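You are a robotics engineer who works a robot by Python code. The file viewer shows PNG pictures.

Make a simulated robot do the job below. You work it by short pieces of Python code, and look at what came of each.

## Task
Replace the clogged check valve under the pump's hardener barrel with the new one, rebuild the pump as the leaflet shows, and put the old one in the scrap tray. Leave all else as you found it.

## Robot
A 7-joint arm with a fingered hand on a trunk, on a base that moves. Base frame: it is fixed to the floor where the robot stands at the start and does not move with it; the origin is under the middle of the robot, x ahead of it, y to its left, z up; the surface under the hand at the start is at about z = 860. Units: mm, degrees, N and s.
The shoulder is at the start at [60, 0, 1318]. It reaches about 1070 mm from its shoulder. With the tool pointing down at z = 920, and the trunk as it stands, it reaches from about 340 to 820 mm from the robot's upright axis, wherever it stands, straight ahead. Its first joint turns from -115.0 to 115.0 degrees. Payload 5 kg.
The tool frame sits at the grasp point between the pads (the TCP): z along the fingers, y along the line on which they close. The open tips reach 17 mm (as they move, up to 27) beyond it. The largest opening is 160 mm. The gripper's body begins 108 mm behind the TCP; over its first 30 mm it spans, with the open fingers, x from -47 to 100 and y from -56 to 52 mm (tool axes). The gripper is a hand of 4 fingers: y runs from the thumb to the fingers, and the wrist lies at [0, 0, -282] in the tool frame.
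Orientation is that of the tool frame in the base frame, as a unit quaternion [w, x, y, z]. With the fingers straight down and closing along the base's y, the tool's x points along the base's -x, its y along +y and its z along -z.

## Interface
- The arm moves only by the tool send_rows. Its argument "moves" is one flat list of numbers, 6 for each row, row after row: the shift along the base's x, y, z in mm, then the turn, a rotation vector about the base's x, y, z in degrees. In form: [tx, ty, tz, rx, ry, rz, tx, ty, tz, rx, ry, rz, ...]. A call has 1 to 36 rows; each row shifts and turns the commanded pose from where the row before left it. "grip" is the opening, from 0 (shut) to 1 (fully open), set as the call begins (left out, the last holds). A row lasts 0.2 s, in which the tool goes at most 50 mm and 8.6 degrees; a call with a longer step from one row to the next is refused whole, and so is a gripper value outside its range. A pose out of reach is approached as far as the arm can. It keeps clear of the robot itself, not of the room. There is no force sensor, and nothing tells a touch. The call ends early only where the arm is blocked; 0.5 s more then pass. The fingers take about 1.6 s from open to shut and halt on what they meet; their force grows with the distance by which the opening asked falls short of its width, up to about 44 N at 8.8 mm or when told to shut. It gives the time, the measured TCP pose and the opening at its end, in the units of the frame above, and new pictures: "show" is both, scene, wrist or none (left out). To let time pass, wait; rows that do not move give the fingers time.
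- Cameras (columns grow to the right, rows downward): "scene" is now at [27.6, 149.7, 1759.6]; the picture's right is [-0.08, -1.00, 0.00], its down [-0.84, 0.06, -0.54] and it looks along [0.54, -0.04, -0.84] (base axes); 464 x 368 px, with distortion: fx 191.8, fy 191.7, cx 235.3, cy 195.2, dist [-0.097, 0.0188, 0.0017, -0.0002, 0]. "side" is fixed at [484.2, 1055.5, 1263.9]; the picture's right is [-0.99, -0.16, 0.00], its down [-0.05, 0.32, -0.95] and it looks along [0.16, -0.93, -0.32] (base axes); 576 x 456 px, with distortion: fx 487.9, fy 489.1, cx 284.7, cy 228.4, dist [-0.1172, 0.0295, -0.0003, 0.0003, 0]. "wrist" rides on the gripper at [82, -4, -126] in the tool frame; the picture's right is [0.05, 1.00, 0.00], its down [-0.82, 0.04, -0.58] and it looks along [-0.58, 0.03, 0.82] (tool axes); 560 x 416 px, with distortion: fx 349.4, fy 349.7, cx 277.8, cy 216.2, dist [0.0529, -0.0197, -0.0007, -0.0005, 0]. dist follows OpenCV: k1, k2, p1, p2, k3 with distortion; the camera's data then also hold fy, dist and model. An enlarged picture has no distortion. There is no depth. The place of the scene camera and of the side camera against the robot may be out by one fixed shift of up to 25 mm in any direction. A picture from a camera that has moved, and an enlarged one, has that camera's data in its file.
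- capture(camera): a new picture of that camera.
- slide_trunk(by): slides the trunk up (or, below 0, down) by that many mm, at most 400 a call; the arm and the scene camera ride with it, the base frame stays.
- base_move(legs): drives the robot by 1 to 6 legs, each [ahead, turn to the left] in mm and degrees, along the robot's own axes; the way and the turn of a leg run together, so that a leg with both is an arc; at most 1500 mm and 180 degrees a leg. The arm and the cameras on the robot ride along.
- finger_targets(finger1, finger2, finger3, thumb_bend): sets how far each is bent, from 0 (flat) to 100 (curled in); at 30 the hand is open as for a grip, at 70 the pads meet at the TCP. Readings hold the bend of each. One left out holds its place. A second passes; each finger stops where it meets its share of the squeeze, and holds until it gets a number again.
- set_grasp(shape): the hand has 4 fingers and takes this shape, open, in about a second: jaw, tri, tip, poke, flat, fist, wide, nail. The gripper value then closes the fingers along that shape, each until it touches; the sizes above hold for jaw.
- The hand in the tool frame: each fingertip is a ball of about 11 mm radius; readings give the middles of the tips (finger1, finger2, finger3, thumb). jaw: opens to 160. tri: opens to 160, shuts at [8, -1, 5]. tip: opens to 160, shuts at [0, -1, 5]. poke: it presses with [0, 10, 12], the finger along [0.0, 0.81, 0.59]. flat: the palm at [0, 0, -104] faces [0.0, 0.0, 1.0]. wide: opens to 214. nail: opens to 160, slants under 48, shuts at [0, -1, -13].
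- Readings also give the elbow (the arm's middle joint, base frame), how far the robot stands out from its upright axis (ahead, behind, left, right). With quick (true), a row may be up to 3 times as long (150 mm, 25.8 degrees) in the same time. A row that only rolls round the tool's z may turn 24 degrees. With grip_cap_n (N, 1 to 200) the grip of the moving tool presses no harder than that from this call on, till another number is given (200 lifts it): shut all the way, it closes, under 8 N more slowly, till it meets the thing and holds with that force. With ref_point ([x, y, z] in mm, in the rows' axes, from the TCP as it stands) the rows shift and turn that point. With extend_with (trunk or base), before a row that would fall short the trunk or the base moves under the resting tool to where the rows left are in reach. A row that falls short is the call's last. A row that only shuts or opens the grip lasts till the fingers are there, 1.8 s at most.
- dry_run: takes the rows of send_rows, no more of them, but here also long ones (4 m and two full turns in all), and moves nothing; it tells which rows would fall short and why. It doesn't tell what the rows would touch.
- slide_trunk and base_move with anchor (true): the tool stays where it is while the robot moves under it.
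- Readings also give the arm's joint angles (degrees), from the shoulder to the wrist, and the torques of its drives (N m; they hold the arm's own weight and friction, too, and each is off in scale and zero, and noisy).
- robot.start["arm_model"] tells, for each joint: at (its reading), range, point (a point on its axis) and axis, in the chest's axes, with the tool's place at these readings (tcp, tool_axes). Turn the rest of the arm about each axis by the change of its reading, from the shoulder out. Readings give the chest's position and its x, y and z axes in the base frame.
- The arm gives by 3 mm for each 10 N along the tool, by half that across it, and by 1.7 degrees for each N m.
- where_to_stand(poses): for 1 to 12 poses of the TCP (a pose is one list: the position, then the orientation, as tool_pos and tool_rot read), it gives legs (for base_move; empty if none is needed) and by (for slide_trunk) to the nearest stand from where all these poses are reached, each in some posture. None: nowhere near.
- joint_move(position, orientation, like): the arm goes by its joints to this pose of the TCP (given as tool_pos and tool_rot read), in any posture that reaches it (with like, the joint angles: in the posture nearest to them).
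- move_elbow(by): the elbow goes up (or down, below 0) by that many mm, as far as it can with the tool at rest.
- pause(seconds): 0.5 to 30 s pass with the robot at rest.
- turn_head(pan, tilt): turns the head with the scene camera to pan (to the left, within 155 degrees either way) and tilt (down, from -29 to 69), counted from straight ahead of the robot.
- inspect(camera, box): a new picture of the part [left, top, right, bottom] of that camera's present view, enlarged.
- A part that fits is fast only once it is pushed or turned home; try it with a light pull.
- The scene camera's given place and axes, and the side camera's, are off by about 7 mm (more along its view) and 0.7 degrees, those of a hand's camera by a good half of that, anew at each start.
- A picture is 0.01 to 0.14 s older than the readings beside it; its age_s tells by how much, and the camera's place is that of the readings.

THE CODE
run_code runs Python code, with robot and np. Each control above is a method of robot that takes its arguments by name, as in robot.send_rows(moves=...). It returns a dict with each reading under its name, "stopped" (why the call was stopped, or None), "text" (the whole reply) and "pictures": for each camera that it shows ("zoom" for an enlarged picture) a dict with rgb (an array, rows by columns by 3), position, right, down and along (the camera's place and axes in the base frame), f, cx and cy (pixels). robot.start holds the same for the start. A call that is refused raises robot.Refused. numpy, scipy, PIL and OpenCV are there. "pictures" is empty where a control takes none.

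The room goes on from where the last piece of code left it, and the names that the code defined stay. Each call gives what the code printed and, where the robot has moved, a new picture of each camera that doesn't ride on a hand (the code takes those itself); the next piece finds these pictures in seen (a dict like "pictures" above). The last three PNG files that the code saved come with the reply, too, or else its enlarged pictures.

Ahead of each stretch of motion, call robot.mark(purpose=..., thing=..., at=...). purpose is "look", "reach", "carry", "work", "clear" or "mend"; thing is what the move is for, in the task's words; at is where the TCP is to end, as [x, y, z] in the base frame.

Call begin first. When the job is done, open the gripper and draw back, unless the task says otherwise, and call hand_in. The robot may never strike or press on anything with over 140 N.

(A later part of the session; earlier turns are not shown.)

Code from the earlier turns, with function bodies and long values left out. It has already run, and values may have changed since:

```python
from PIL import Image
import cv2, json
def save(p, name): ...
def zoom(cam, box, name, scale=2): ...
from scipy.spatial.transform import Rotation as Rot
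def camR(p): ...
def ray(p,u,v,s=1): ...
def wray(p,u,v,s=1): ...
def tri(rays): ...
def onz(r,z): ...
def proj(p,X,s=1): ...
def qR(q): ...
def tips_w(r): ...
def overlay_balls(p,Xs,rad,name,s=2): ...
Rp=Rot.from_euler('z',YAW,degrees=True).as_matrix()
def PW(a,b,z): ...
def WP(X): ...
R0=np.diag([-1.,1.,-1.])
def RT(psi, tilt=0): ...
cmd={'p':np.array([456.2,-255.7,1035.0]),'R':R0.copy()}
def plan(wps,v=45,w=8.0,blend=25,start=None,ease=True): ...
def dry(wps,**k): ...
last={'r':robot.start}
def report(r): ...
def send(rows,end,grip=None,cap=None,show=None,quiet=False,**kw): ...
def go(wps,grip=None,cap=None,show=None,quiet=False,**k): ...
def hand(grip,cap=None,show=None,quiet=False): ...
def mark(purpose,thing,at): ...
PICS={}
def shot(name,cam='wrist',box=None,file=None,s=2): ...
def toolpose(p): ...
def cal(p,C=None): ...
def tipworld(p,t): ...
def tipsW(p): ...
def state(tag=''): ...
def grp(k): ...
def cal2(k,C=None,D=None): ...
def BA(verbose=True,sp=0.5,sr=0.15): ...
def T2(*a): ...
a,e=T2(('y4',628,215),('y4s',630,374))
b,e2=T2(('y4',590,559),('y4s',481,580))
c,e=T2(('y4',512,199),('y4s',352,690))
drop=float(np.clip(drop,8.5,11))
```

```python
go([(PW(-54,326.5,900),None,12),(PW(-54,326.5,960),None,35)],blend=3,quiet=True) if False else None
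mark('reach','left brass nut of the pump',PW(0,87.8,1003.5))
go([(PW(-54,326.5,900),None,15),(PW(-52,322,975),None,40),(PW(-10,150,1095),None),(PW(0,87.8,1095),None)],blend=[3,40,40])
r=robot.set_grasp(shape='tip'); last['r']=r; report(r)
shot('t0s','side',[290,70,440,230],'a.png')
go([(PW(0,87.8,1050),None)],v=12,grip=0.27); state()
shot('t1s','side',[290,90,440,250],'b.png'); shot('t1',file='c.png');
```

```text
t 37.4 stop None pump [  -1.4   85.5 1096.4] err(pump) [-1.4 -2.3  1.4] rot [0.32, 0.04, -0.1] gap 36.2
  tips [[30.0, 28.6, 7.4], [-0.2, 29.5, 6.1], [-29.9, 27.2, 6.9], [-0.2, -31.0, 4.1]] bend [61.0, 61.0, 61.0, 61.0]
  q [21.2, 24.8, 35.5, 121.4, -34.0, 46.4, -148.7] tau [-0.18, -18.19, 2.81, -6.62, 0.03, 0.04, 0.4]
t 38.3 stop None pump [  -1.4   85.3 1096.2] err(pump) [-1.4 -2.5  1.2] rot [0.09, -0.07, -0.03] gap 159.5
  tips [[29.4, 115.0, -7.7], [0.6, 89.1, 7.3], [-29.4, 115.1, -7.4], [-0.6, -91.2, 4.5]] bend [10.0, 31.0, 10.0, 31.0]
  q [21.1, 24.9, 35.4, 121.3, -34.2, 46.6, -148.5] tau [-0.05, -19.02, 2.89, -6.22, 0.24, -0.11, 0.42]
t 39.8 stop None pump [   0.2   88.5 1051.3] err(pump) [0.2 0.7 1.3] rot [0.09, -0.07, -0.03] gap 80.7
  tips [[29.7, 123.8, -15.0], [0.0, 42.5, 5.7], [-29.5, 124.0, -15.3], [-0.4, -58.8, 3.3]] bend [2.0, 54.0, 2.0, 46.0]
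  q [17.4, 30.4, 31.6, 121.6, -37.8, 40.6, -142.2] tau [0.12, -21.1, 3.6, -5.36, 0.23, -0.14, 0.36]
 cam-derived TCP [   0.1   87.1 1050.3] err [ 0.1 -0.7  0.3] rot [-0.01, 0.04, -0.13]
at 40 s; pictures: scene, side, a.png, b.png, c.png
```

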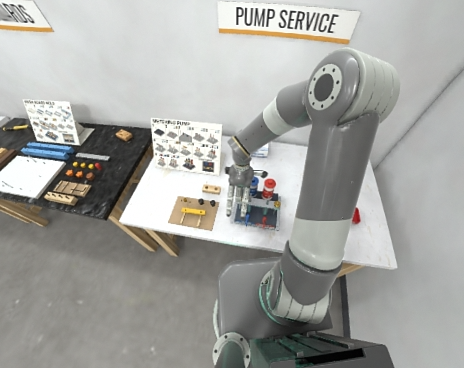

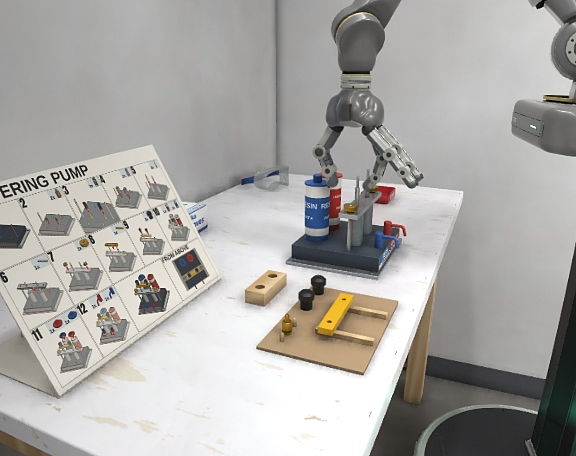

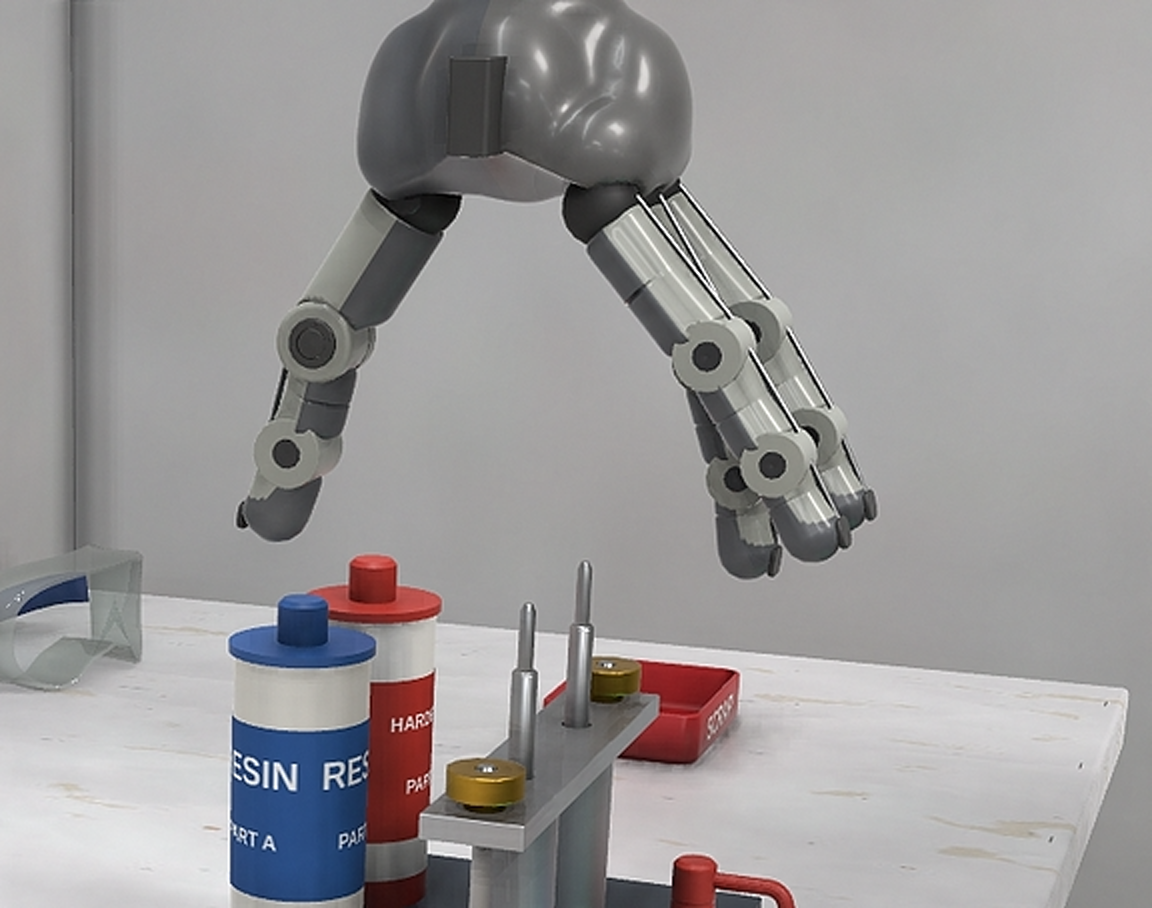

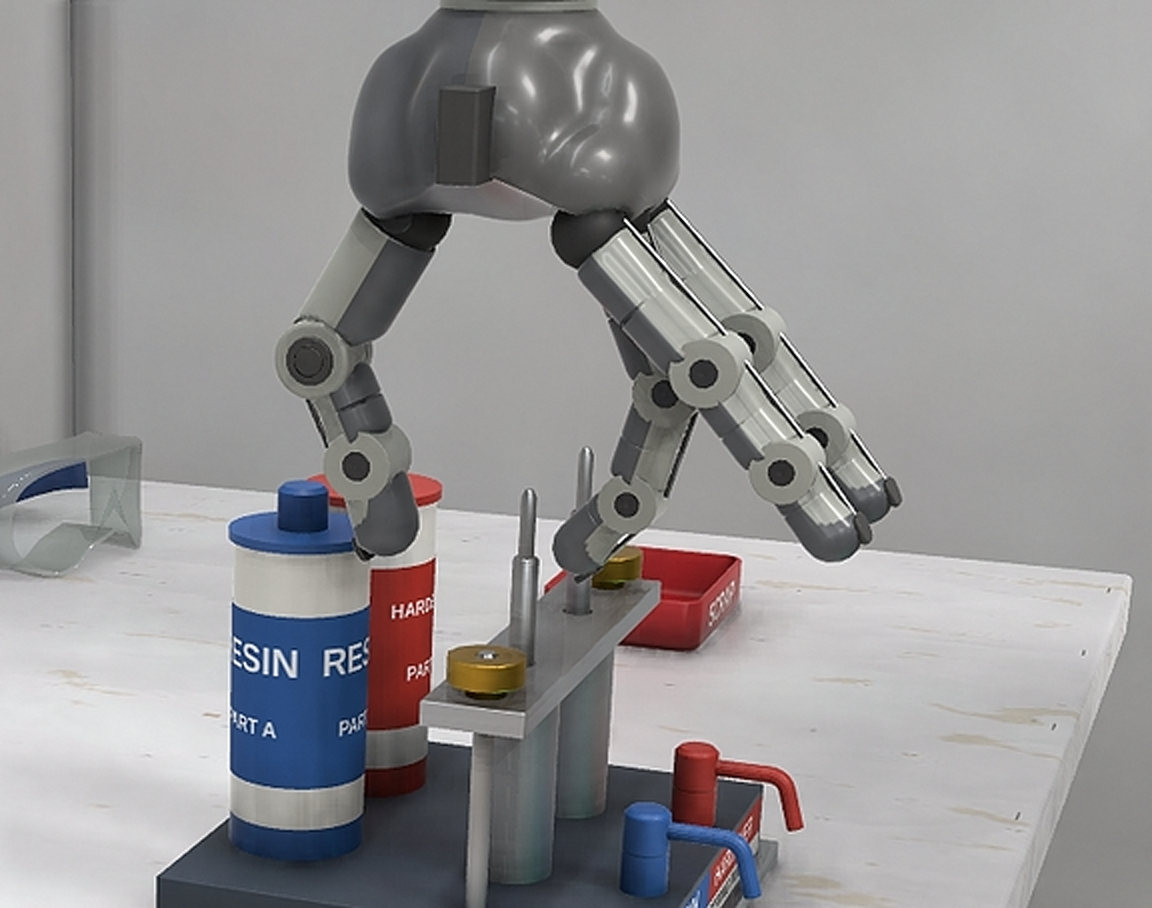

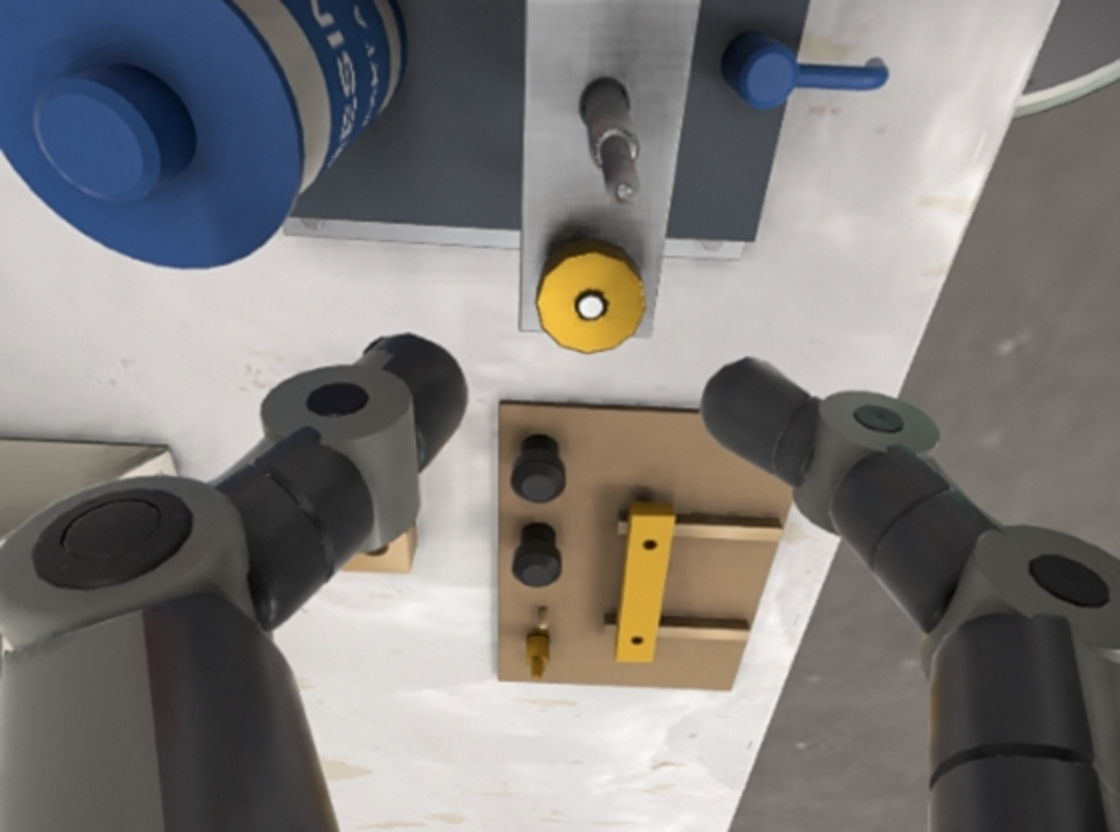

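```python
print(WP(onz(wray(cal2('t1'),591,305,2),999.5)), WP(onz(wray(cal2('t1'),769,79,2),932.3)))
go([(PW(0,87.8,1003),None)],v=18); state()
shot('n1','wrist',[200,100,440,280],'a.png')
hand(0.1,cap=12); state()
shot('n2','wrist',[200,100,440,280],'b.png')
mark('work','left brass nut of the pump',PW(0,87.8,1008))
go([(PW(0,87.8,1007),None)],v=2); state()
shot('n3'); shot('n3s','side',[315,170,385,226],'c.png');
```

```text
[  0.2  85.8 999.5] [-52.7  40.3 932.3]
t 41.8 stop None pump [  -0.2   89.  1003.7] err(pump) [-0.2  1.2  0.7] rot [0.09, -0.07, -0.03] gap 42.6
  tips [[30.0, 124.8, -15.9], [0.4, 32.0, 5.9], [-30.6, 124.0, -14.0], [0.2, -34.0, 3.5]] bend [1.0, 59.0, 2.0, 59.0]
  q [13.7, 35.9, 27.2, 121.5, -41.3, 34.4, -136.2] tau [-0.53, -22.5, 3.94, -4.34, 0.2, -0.11, 0.47]
 cam-derived TCP [  -0.2   88.7 1003.4] err [-0.2  0.9  0.4] rot [0.08, -0.05, -0.04]
t 42.9 stop None pump [   0.3   88.9 1003.4] err(pump) [0.3 1.1 0.4] rot [0.09, -0.07, -0.03] gap 28.0
  tips [[30.6, 112.1, -4.7], [0.1, 21.9, 5.1], [-29.5, 112.9, -5.0], [0.0, -24.8, 3.2]] bend [11.0, 65.0, 12.0, 63.0]
  q [13.7, 36.0, 27.2, 121.5, -41.3, 34.3, -136.2] tau [0.01, -22.38, 3.96, -4.45, 0.32, 0.27, 0.38]
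 cam-derived TCP [   0.3   88.6 1003.1] err [0.3 0.8 0.1] rot [0.08, -0.05, -0.05]
t 44.0 stop None pump [  -0.4   88.3 1006.4] err(pump) [-0.4  0.5 -0.6] rot [0.09, -0.07, -0.03] gap 27.3
  tips [[30.3, 107.0, -1.2], [-0.1, 22.2, 5.4], [-29.6, 93.4, 3.5], [0.0, -24.8, 3.2]] bend [16.0, 65.0, 27.0, 63.0]
  q [13.9, 35.7, 27.4, 121.5, -41.2, 34.7, -136.5] tau [0.08, -24.46, 4.03, -5.14, 0.19, 0.13, 0.37]
 cam-derived TCP [   1.2   87.9 1005.4] err [ 1.2  0.1 -1.6] rot [0.06, 0.05, -0.09]
at 44 s; pictures: scene, side, a.png, b.png, c.png
```

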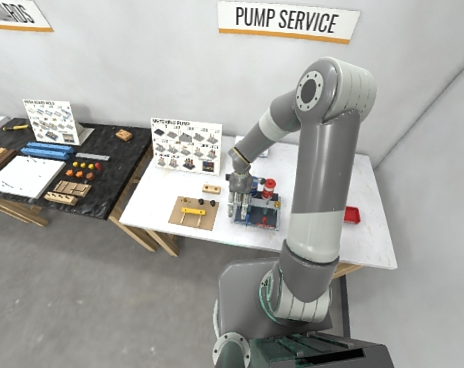

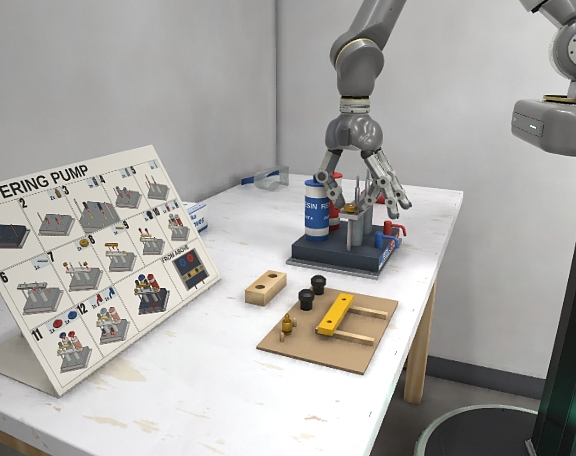

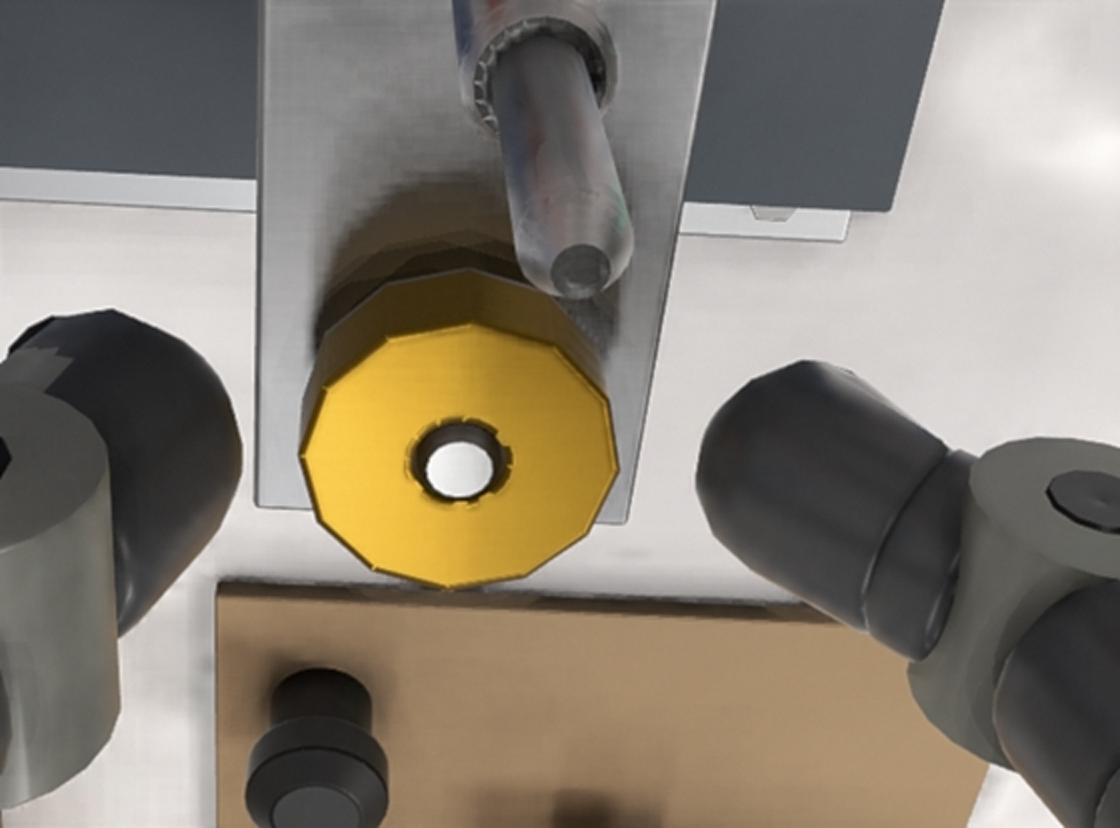

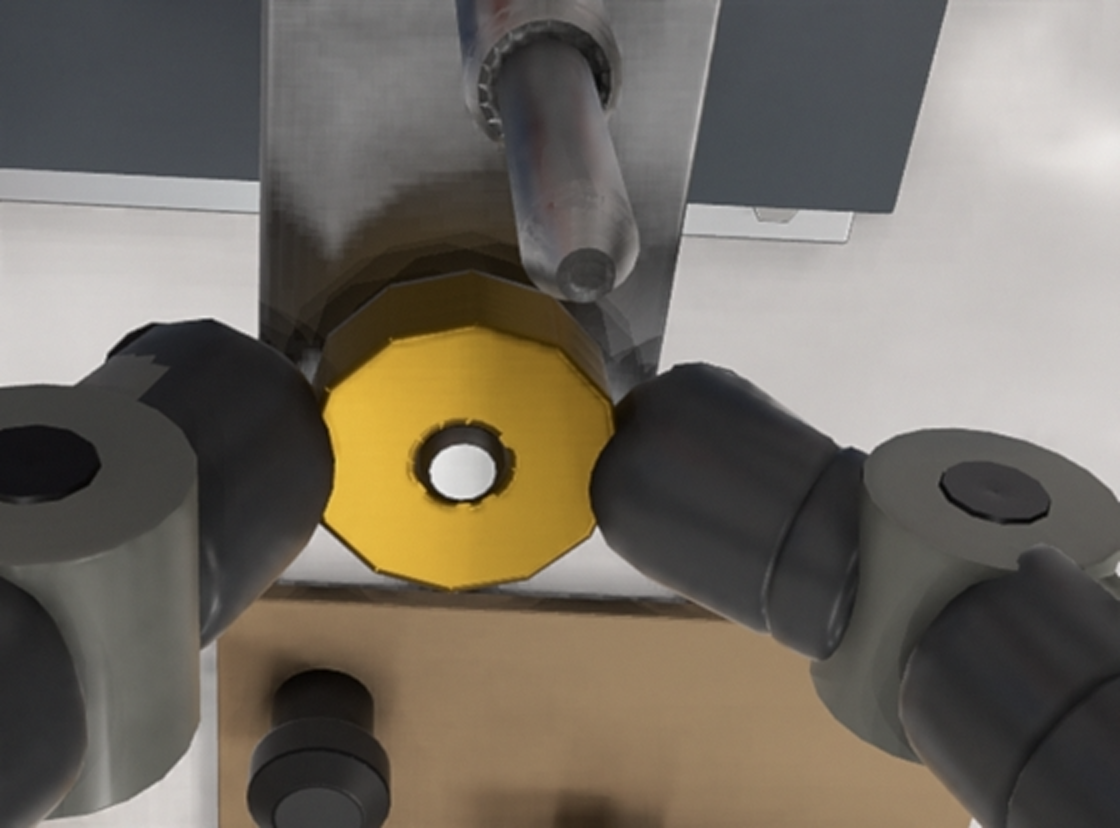

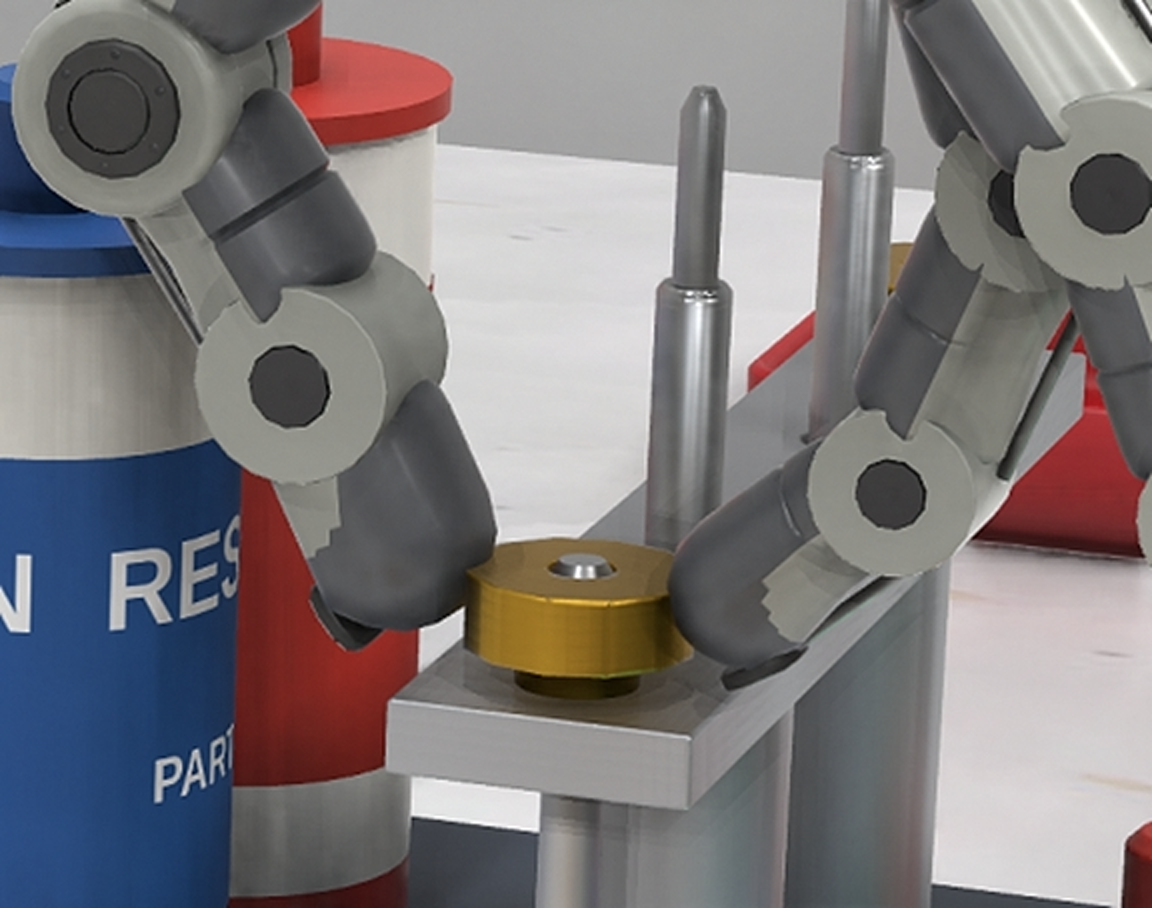

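```python
def intool(k,u,v,x,tp=None):
    p=PICS[k]; t,Rm=tp or (np.array(p['read']['tool_pos']),qR(p['read']['tool_rot']))
    o,d=wray(cal2(k),u,v,2); o=Rm.T@(o-t); d=Rm.T@d; return o+d*(x-o[0])/d[0]
for k,l in [('n3s',[('thP',109,108,-16),('thD',290,386,-14),('f2D',890,494,-12),('f3P',1110,193,-43),('thTip',400,545,0),('f2Tip',738,585,0),('thNail',350,648,0),('fNail',728,690,0)]),
 ('s1',[('thP',433,236,-16),('thD',483,331,-14),('f3P',741,260,-43),('f3D',703,369,-42),('f3B',690,103,-30),('thB',520,100,0),('palmL',468,40,0)]),
 ('t1s',[('f3P',703,373,-43),('f3D',779,471,-42),('f3B',588,238,-30),('thB',408,222,0),('box1',441,90,-62),('box2',478,184,-62)]),
 ('m2s',[('thP',177,163,-16),('thD',331,381,-14),('f3P',791,347,-43),('f3D',668,557,-42)])]:
    print(k,PICS[k]['read']['bend'],PICS[k]['read']['fingertips'])
    for n,u,v,x in l: print('   ',n,intool(k,u,v,x))
r=robot.capture(camera='side'); print(r.keys())
print(WP(onz(wray(cal2('n2'),462,471,2),999.5)),WP(onz(wray(cal2('n1'),459,470,2),999.5)))
X,e=T2(('n2',462,471),('n3s',582,558)); print(WP(X),e)
X,e=T2(('n2',461,456),('n3s',582,570)); print(WP(X),e)
shot('n4s','side',[290,90,440,250],'a.png'); shot('n4','wrist',[200,100,440,280],'b.png'); shot('n4c','scene',[205,150,285,230],'c.png');
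```

```text
n3s [16.0, 65.0, 27.0, 63.0] [[30.3, 107.0, -1.2], [-0.1, 22.2, 5.4], [-29.6, 93.4, 3.5], [0.0, -24.8, 3.2]]
    thP [-16.  -59.5 -49.7]
    thD [-14.  -35.2 -16. ]
    f2D [-12.   41.5 -10.3]
    f3P [-43.   72.7 -57.7]
    thTip [  0.  -24.3   7. ]
    f2Tip [ 0. 20.  7.]
    thNail [  0.  -30.5  21.5]
    fNail [ 0.  19.4 20.8]
s1 [58.0, 58.0, 58.0, 59.0] [[29.6, 34.1, 6.0], [-0.1, 34.6, 6.9], [-29.9, 34.0, 5.8], [-0.3, -34.1, 4.1]]
    thP [-16.  -64.4 -52.8]
    thD [-14.  -43.  -16.9]
    f3P [-43.   62.  -51.5]
    f3D [-42.   50.7 -11.2]
    f3B [ -30.    36.5 -105.6]
    thB [   0.   -36.4 -103.8]
    palmL [   0.   -58.3 -125.7]
t1s [2.0, 54.0, 2.0, 46.0] [[29.7, 123.8, -15.0], [0.0, 42.5, 5.7], [-29.5, 124.0, -15.3], [-0.4, -58.8, 3.3]]
    f3P [-43.   80.8 -64.9]
    f3D [-42.  107.8 -34.5]
    f3B [ -30.    36.7 -104.6]
    thB [   0.   -36.  -102.7]
    box1 [ -62.    -6.2 -153.2]
    box2 [ -62.     7.5 -124. ]
m2s [70.0, 63.0, 70.0, 65.0] [[29.3, 13.1, 3.2], [0.5, 25.4, 7.2], [-29.7, 12.6, 3.5], [0.4, -21.3, 3.3]]
    thP [-16.  -56.1 -50.4]
    thD [-14.  -30.7 -17.4]
    f3P [-43.   52.7 -49.5]
    f3D [-42.   34.8 -12.4]
dict_keys(['stopped', 'text', 'taken', 'pictures'])
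[  0.5  88.5 999.5] [  0.3  88.6 999.5]
[   0.4   87.8 1000.3] [0.2, 0.2]
[  0.4  87.3 998.6] [0.2, 0.2]
at 44 s; pictures: a.png, b.png, c.png
```

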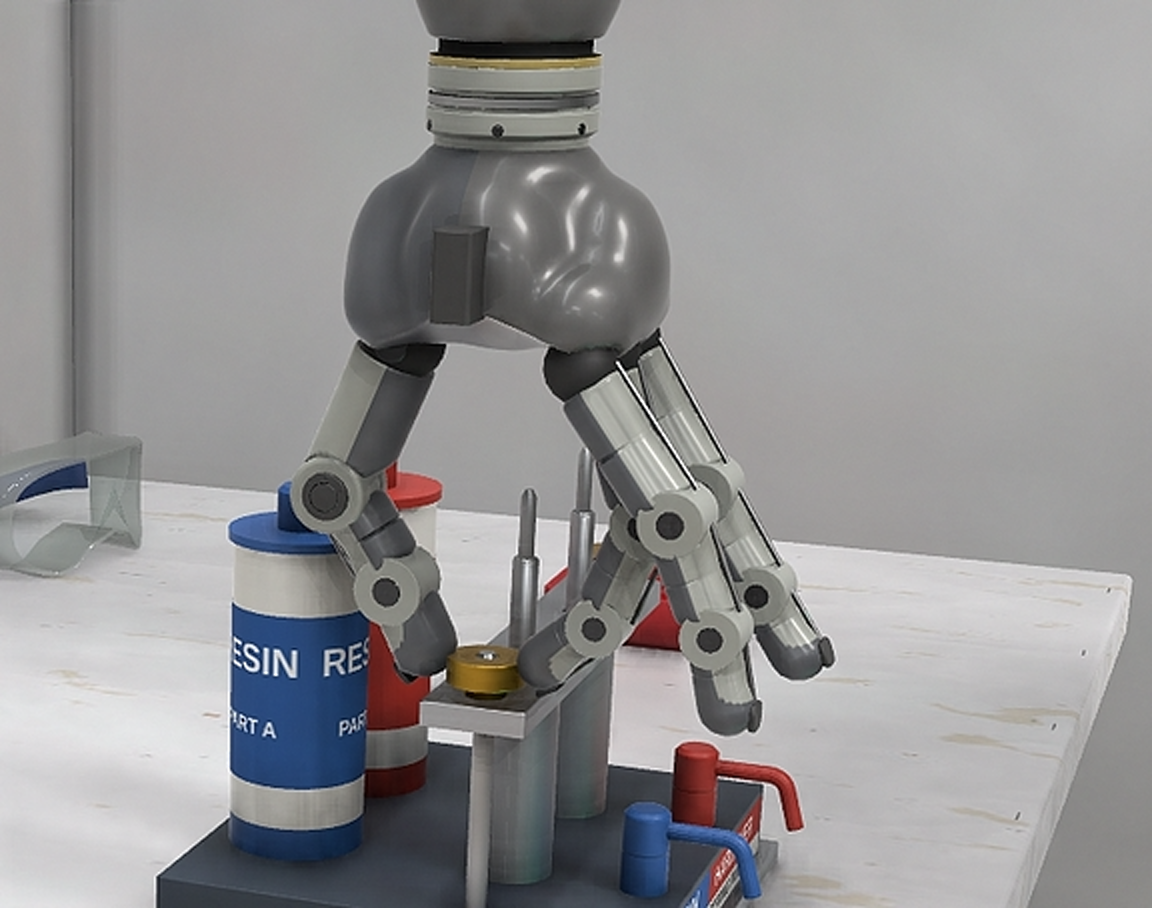

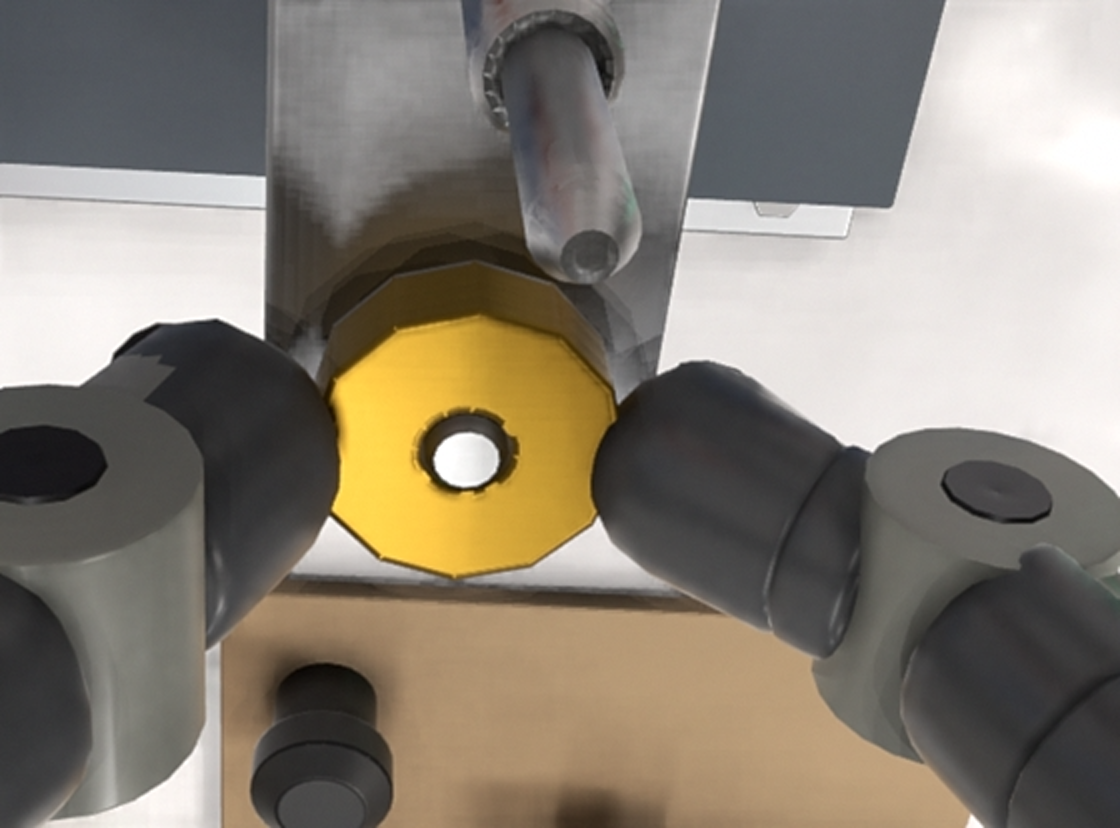

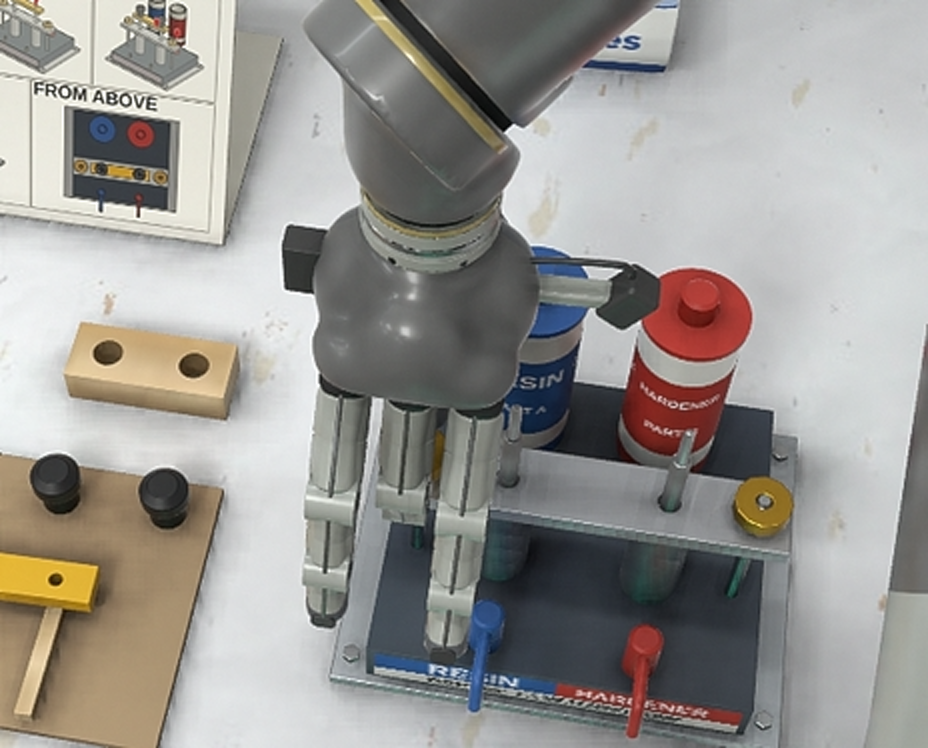

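```python
def psi_now(): 
    M=Rp.T@cmd['R']@R0.T; return np.degrees(np.arctan2(M[1,0],M[0,0]))
def roll_rows(d,step=18):
    n=int(np.ceil(abs(d)/step))+1; wt=np.ones(n); wt[0]=wt[-1]=0.5; wt=wt/wt.sum()*d
    rows=np.zeros((n,6)); rows[:,5]=wt; return rows
def stroke(psi_to,grip,dz=0,dxy=(0,0),cap=None,quiet=False,step=18,lead=True):
    d=psi_to-psi_now(); rows=[np.zeros((1,6))] if lead else []
    sh_=Rp@np.array([dxy[0],dxy[1],dz])
    rr=roll_rows(d,step)
    if np.any(sh_):
        f=np.sign(d)*min(abs(d)/2,6.0)
        rr=np.vstack([np.r_[sh_/2,0,0,f],roll_rows(d-2*f,step)*1,np.r_[sh_/2,0,0,f]]) if abs(d)>14 else np.array([np.r_[sh_/2,0,0,d/2]]*2)
        if abs(d)>14:
            n=int(np.ceil(abs(d-2*f)/step)); mid=np.zeros((n,6)); mid[:,5]=(d-2*f)/n; rr=np.vstack([rr[:1],mid,rr[-1:]])
    rows.append(rr)
    end={'p':cmd['p']+sh_,'R':Rot.from_euler('z',d,degrees=True).as_matrix()@cmd['R']}
    return send(np.vstack(rows),end,grip,cap,None,quiet)
NB=[315,170,385,226]
dry([(PW(0,87.5,1002.5),RT(34)),(PW(0,87.5,1002.5),RT(135))])
mark('work','left brass nut of the pump',PW(0,87.4,1003))
hand(0.25,cap=200)
go([(PW(0.2,87.4,1002.3),RT(35))])
shot('n5','wrist',[200,100,440,280],'a.png'); shot('n5s','side',NB,'b.png');
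```

```text
5 every row is in reach
fingertips at the last pose, as now bent (base frame): [[426.0, -2.0, 1004.0], [484.0, 67.0, 998.0], [406.0, 56.0, 999.0], [524.0, 91.0, 1000.0]]
t 45.5 stop None pump [  -1.5   88.3 1007.2] err(pump) [-1.5  0.5  0.2] rot [0.09, -0.07, -0.03] gap 40.1
  tips [[30.3, 120.1, -12.4], [-0.3, 30.5, 6.0], [-31.0, 120.5, -10.3], [-0.1, -31.7, 3.8]] bend [4.0, 60.0, 4.0, 60.0]
  q [14.0, 35.5, 27.6, 121.5, -41.1, 34.9, -136.7] tau [-0.61, -21.82, 3.66, -4.47, 0.17, -0.03, 0.45]
t 47.4 stop None pump [   0.3   88.6 1003. ] err(pump) [0.1 1.2 0.7] rot [0.1, -0.21, 0.22] gap 40.7
  tips [[30.1, 122.3, -12.3], [-0.3, 30.5, 6.0], [-30.4, 119.2, -9.9], [-0.5, -33.2, 4.2]] bend [2.0, 60.0, 5.0, 60.0]
  q [2.5, 33.5, 14.2, 121.6, -25.2, 30.7, -93.3] tau [-0.31, -21.82, 1.89, -3.74, 0.31, 0.22, 0.43]
at 47 s; pictures: scene, side, a.png, b.png
```

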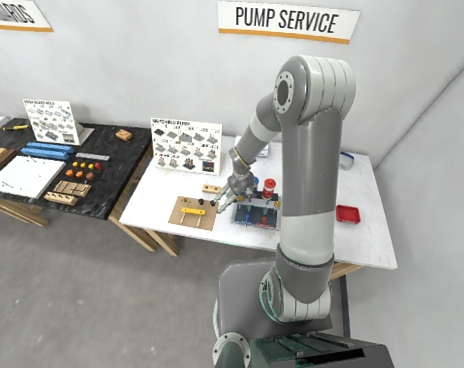

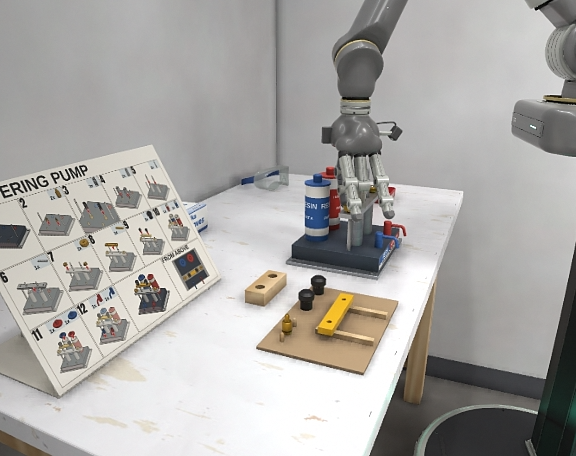

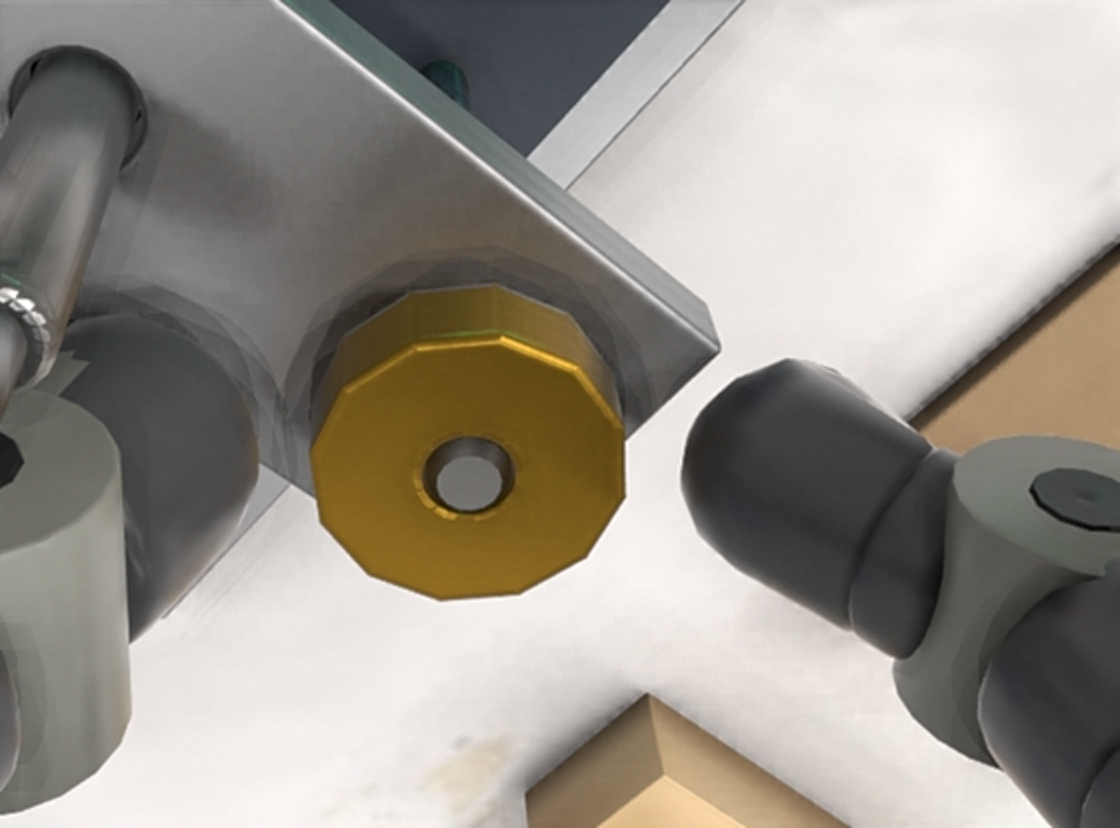

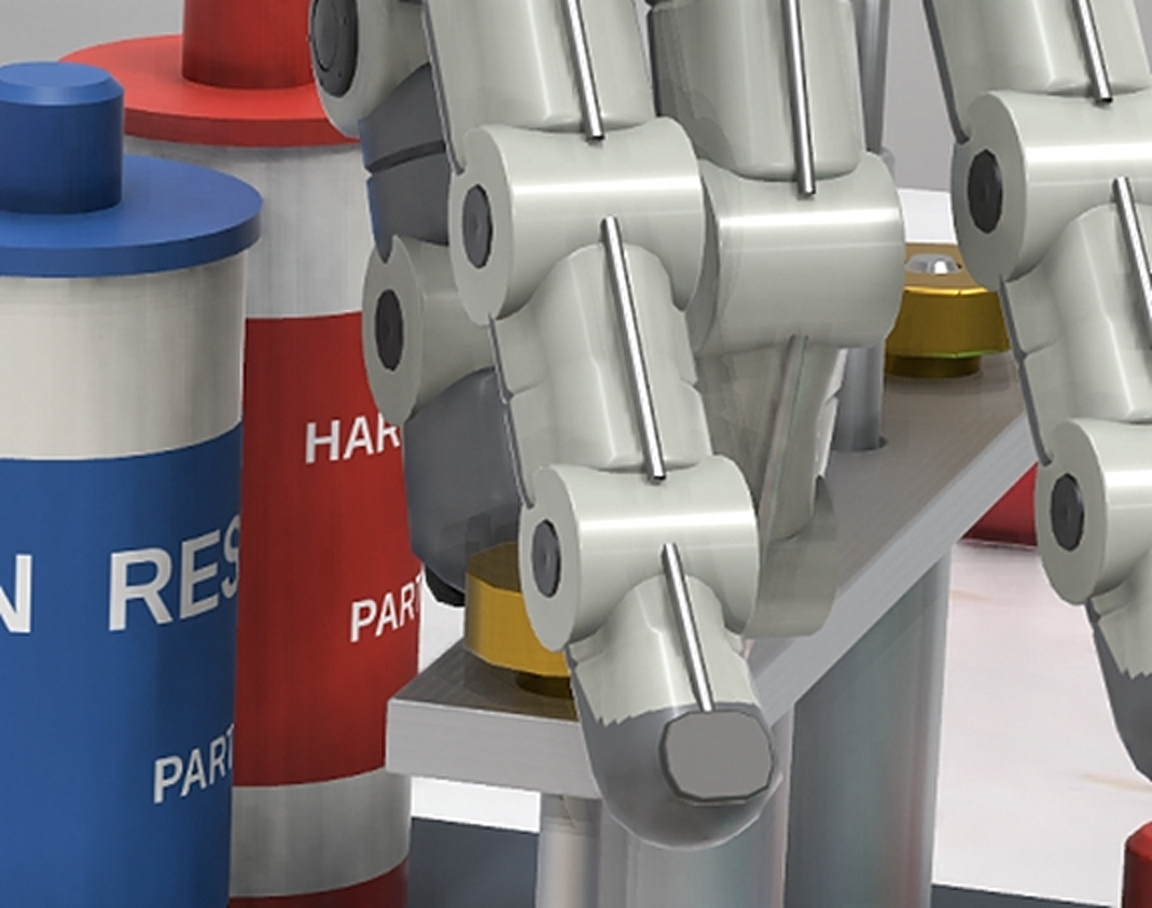

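```python
hand(0.14)
shot('n6','wrist',[200,100,440,280],'a.png')
stroke(135,None,lead=False,step=14)
shot('n7','wrist',[200,100,440,280],'b.png'); shot('n7s','side',NB,'c.png');
```

```text
t 48.5 stop None pump [  -1.    87.  1003.5] err(pump) [-1.2 -0.4  1.2] rot [0.26, -0.01, 0.22] gap 30.7
  tips [[30.2, 118.7, -10.2], [0.2, 26.8, 6.0], [-30.3, 121.0, -11.2], [0.3, -26.5, 3.5]] bend [5.0, 63.0, 5.0, 62.0]
  q [2.7, 33.5, 14.4, 121.6, -25.1, 30.8, -93.6] tau [0.64, -21.61, 0.66, -4.48, 0.03, -0.01, 0.31]
t 50.7 stop None pump [  -0.5   86.1 1003.1] err(pump) [-0.7 -1.3  0.8] rot [-0.11, 0.03, 0.27] gap 26.1
  tips [[30.5, 97.5, 3.0], [0.4, 20.9, 6.3], [-29.8, 93.6, 3.6], [-0.2, -24.8, 3.5]] bend [24.0, 65.0, 27.0, 63.0]
  q [24.8, 40.6, 40.3, 121.4, -57.8, 40.7, -171.6] tau [-0.33, -21.0, 5.39, -3.19, 0.38, 0.09, 0.33]
at 51 s; pictures: scene, side, a.png, b.png, c.png
```

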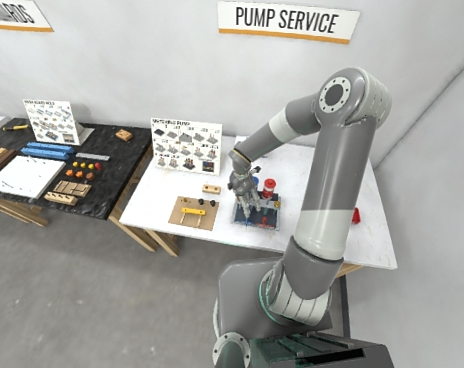

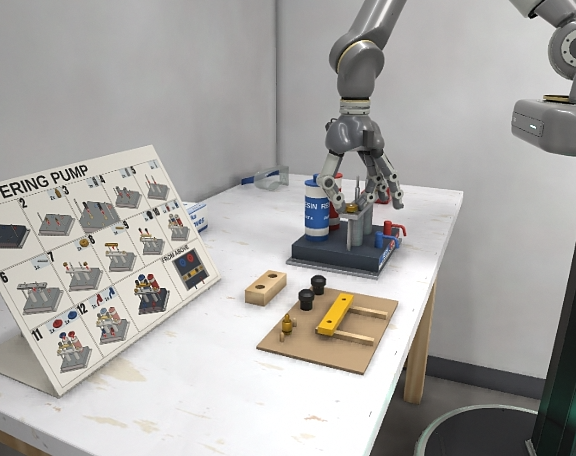

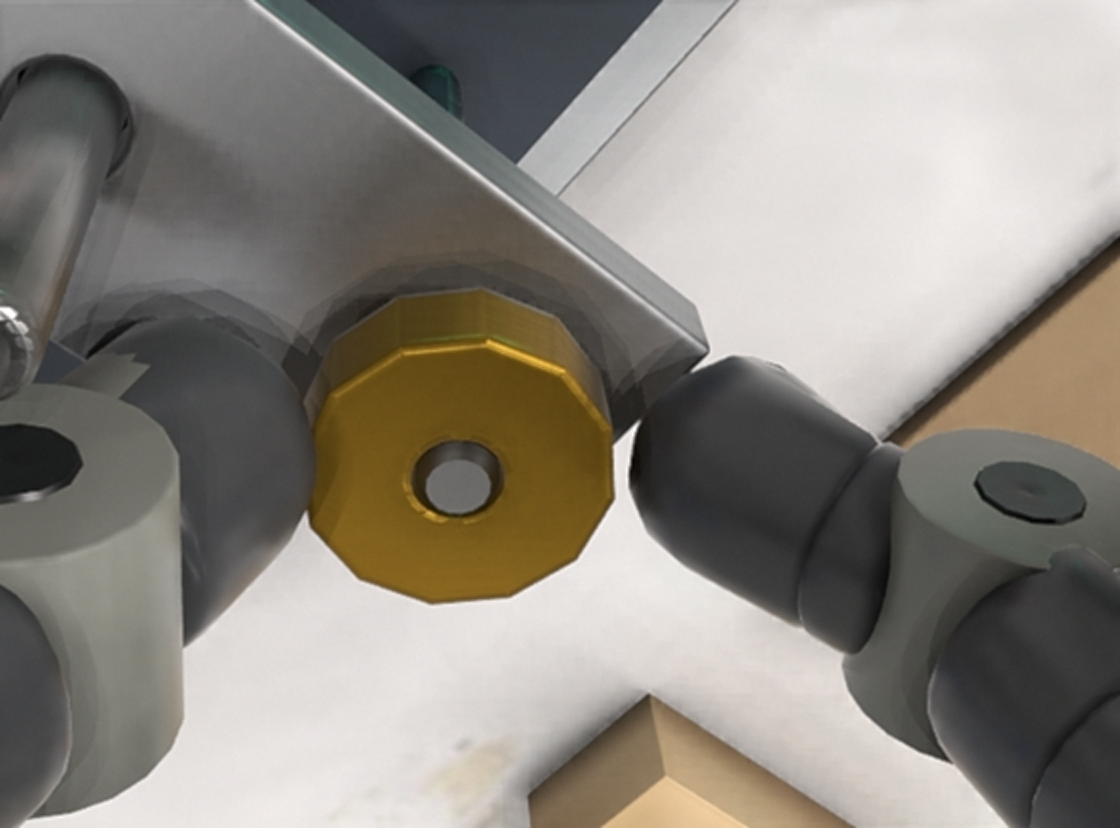

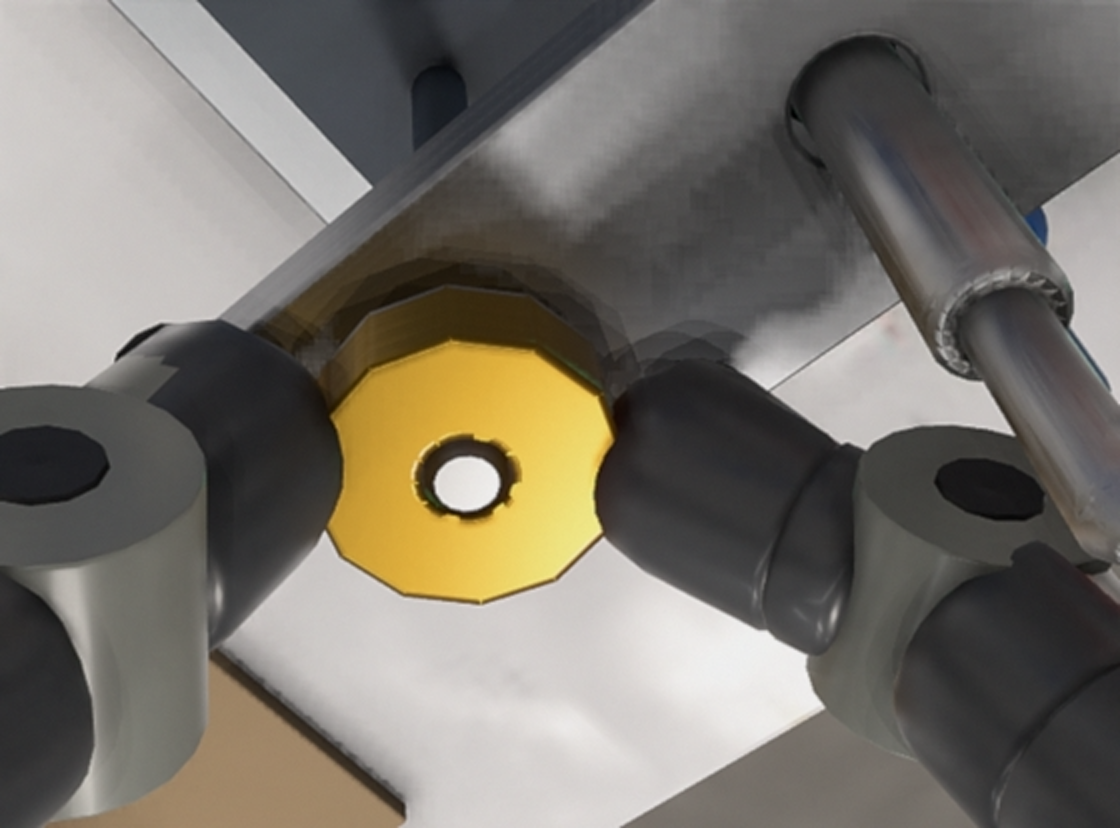

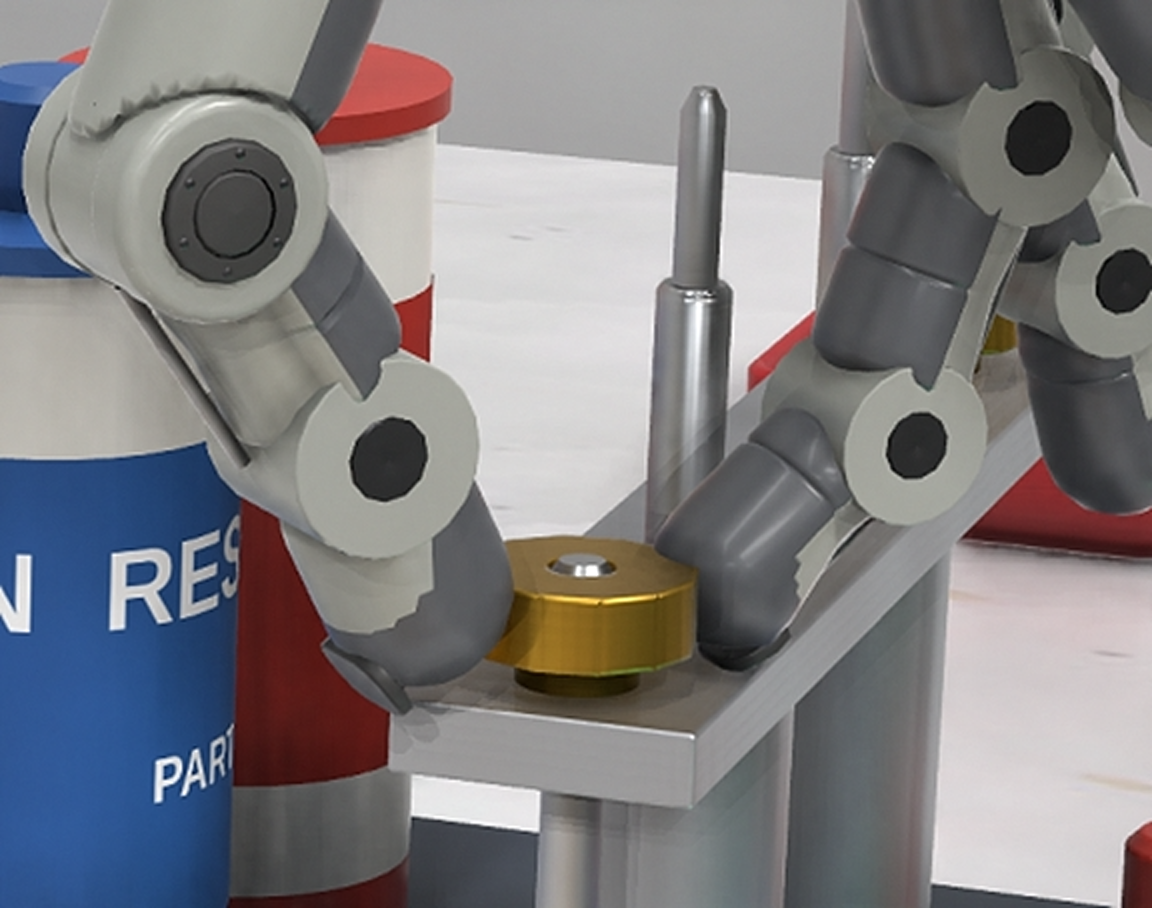

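```python
def crop(k,box,s):
    im=PICS[k]['rgb'][box[1]//2:box[3]//2,box[0]//2:box[2]//2]; return cv2.resize(im,None,fx=s,fy=s,interpolation=cv2.INTER_CUBIC)
A=crop('n3s',[380,510,760,820],3); B=crop('n7s',[380,510,760,820],3)
Image.fromarray(np.hstack([A,B])).save('a.png')
for k in ['n3s','n7s']:
    g=PICS[k]['rgb'].astype(float)
    print(k,'top edge',g[264:273,285:297].mean(1)[:,0]-g[264:273,285:297].mean(1)[:,2])
    print(k,'front bottom',g[333:352,285:297].mean(1)[:,0])
    print(k,'plate',g[355:366,250:260].mean(1)[:,0])
shot('n7z','wrist',[260,160,340,240],'b.png');
```

```text
n3s top edge [ 0.3  0.3  0.4  1.4  9.2 26.2 45.5 56.9 60.5]
n3s front bottom [140.1 138.8 135.3 133.6 143.9  92.2  38.8  39.7  39.8  40.3  42.   44.2  45.9  47.3  47.6  47.7  48.8  60.   58.1]
n3s plate [ 96.  120.5 191.3 179.7 150.8 154.  155.2 155.9 156.7 157.7 157.6]
n7s top edge [ 0.6  0.2  2.1 12.4 32.8 52.5 61.4 63.1 62.9]
n7s front bottom [138.7 134.7 134.1 137.1  96.6  48.3  37.1  43.2  42.8  45.9  45.8  49.4  51.9  51.8  51.   52.   62.5  61.2  63. ]
n7s plate [119.6 190.2 181.1 154.6 149.6 153.3 153.  153.2 153.9 154.2 153.4]
at 51 s; pictures: a.png, b.png
```

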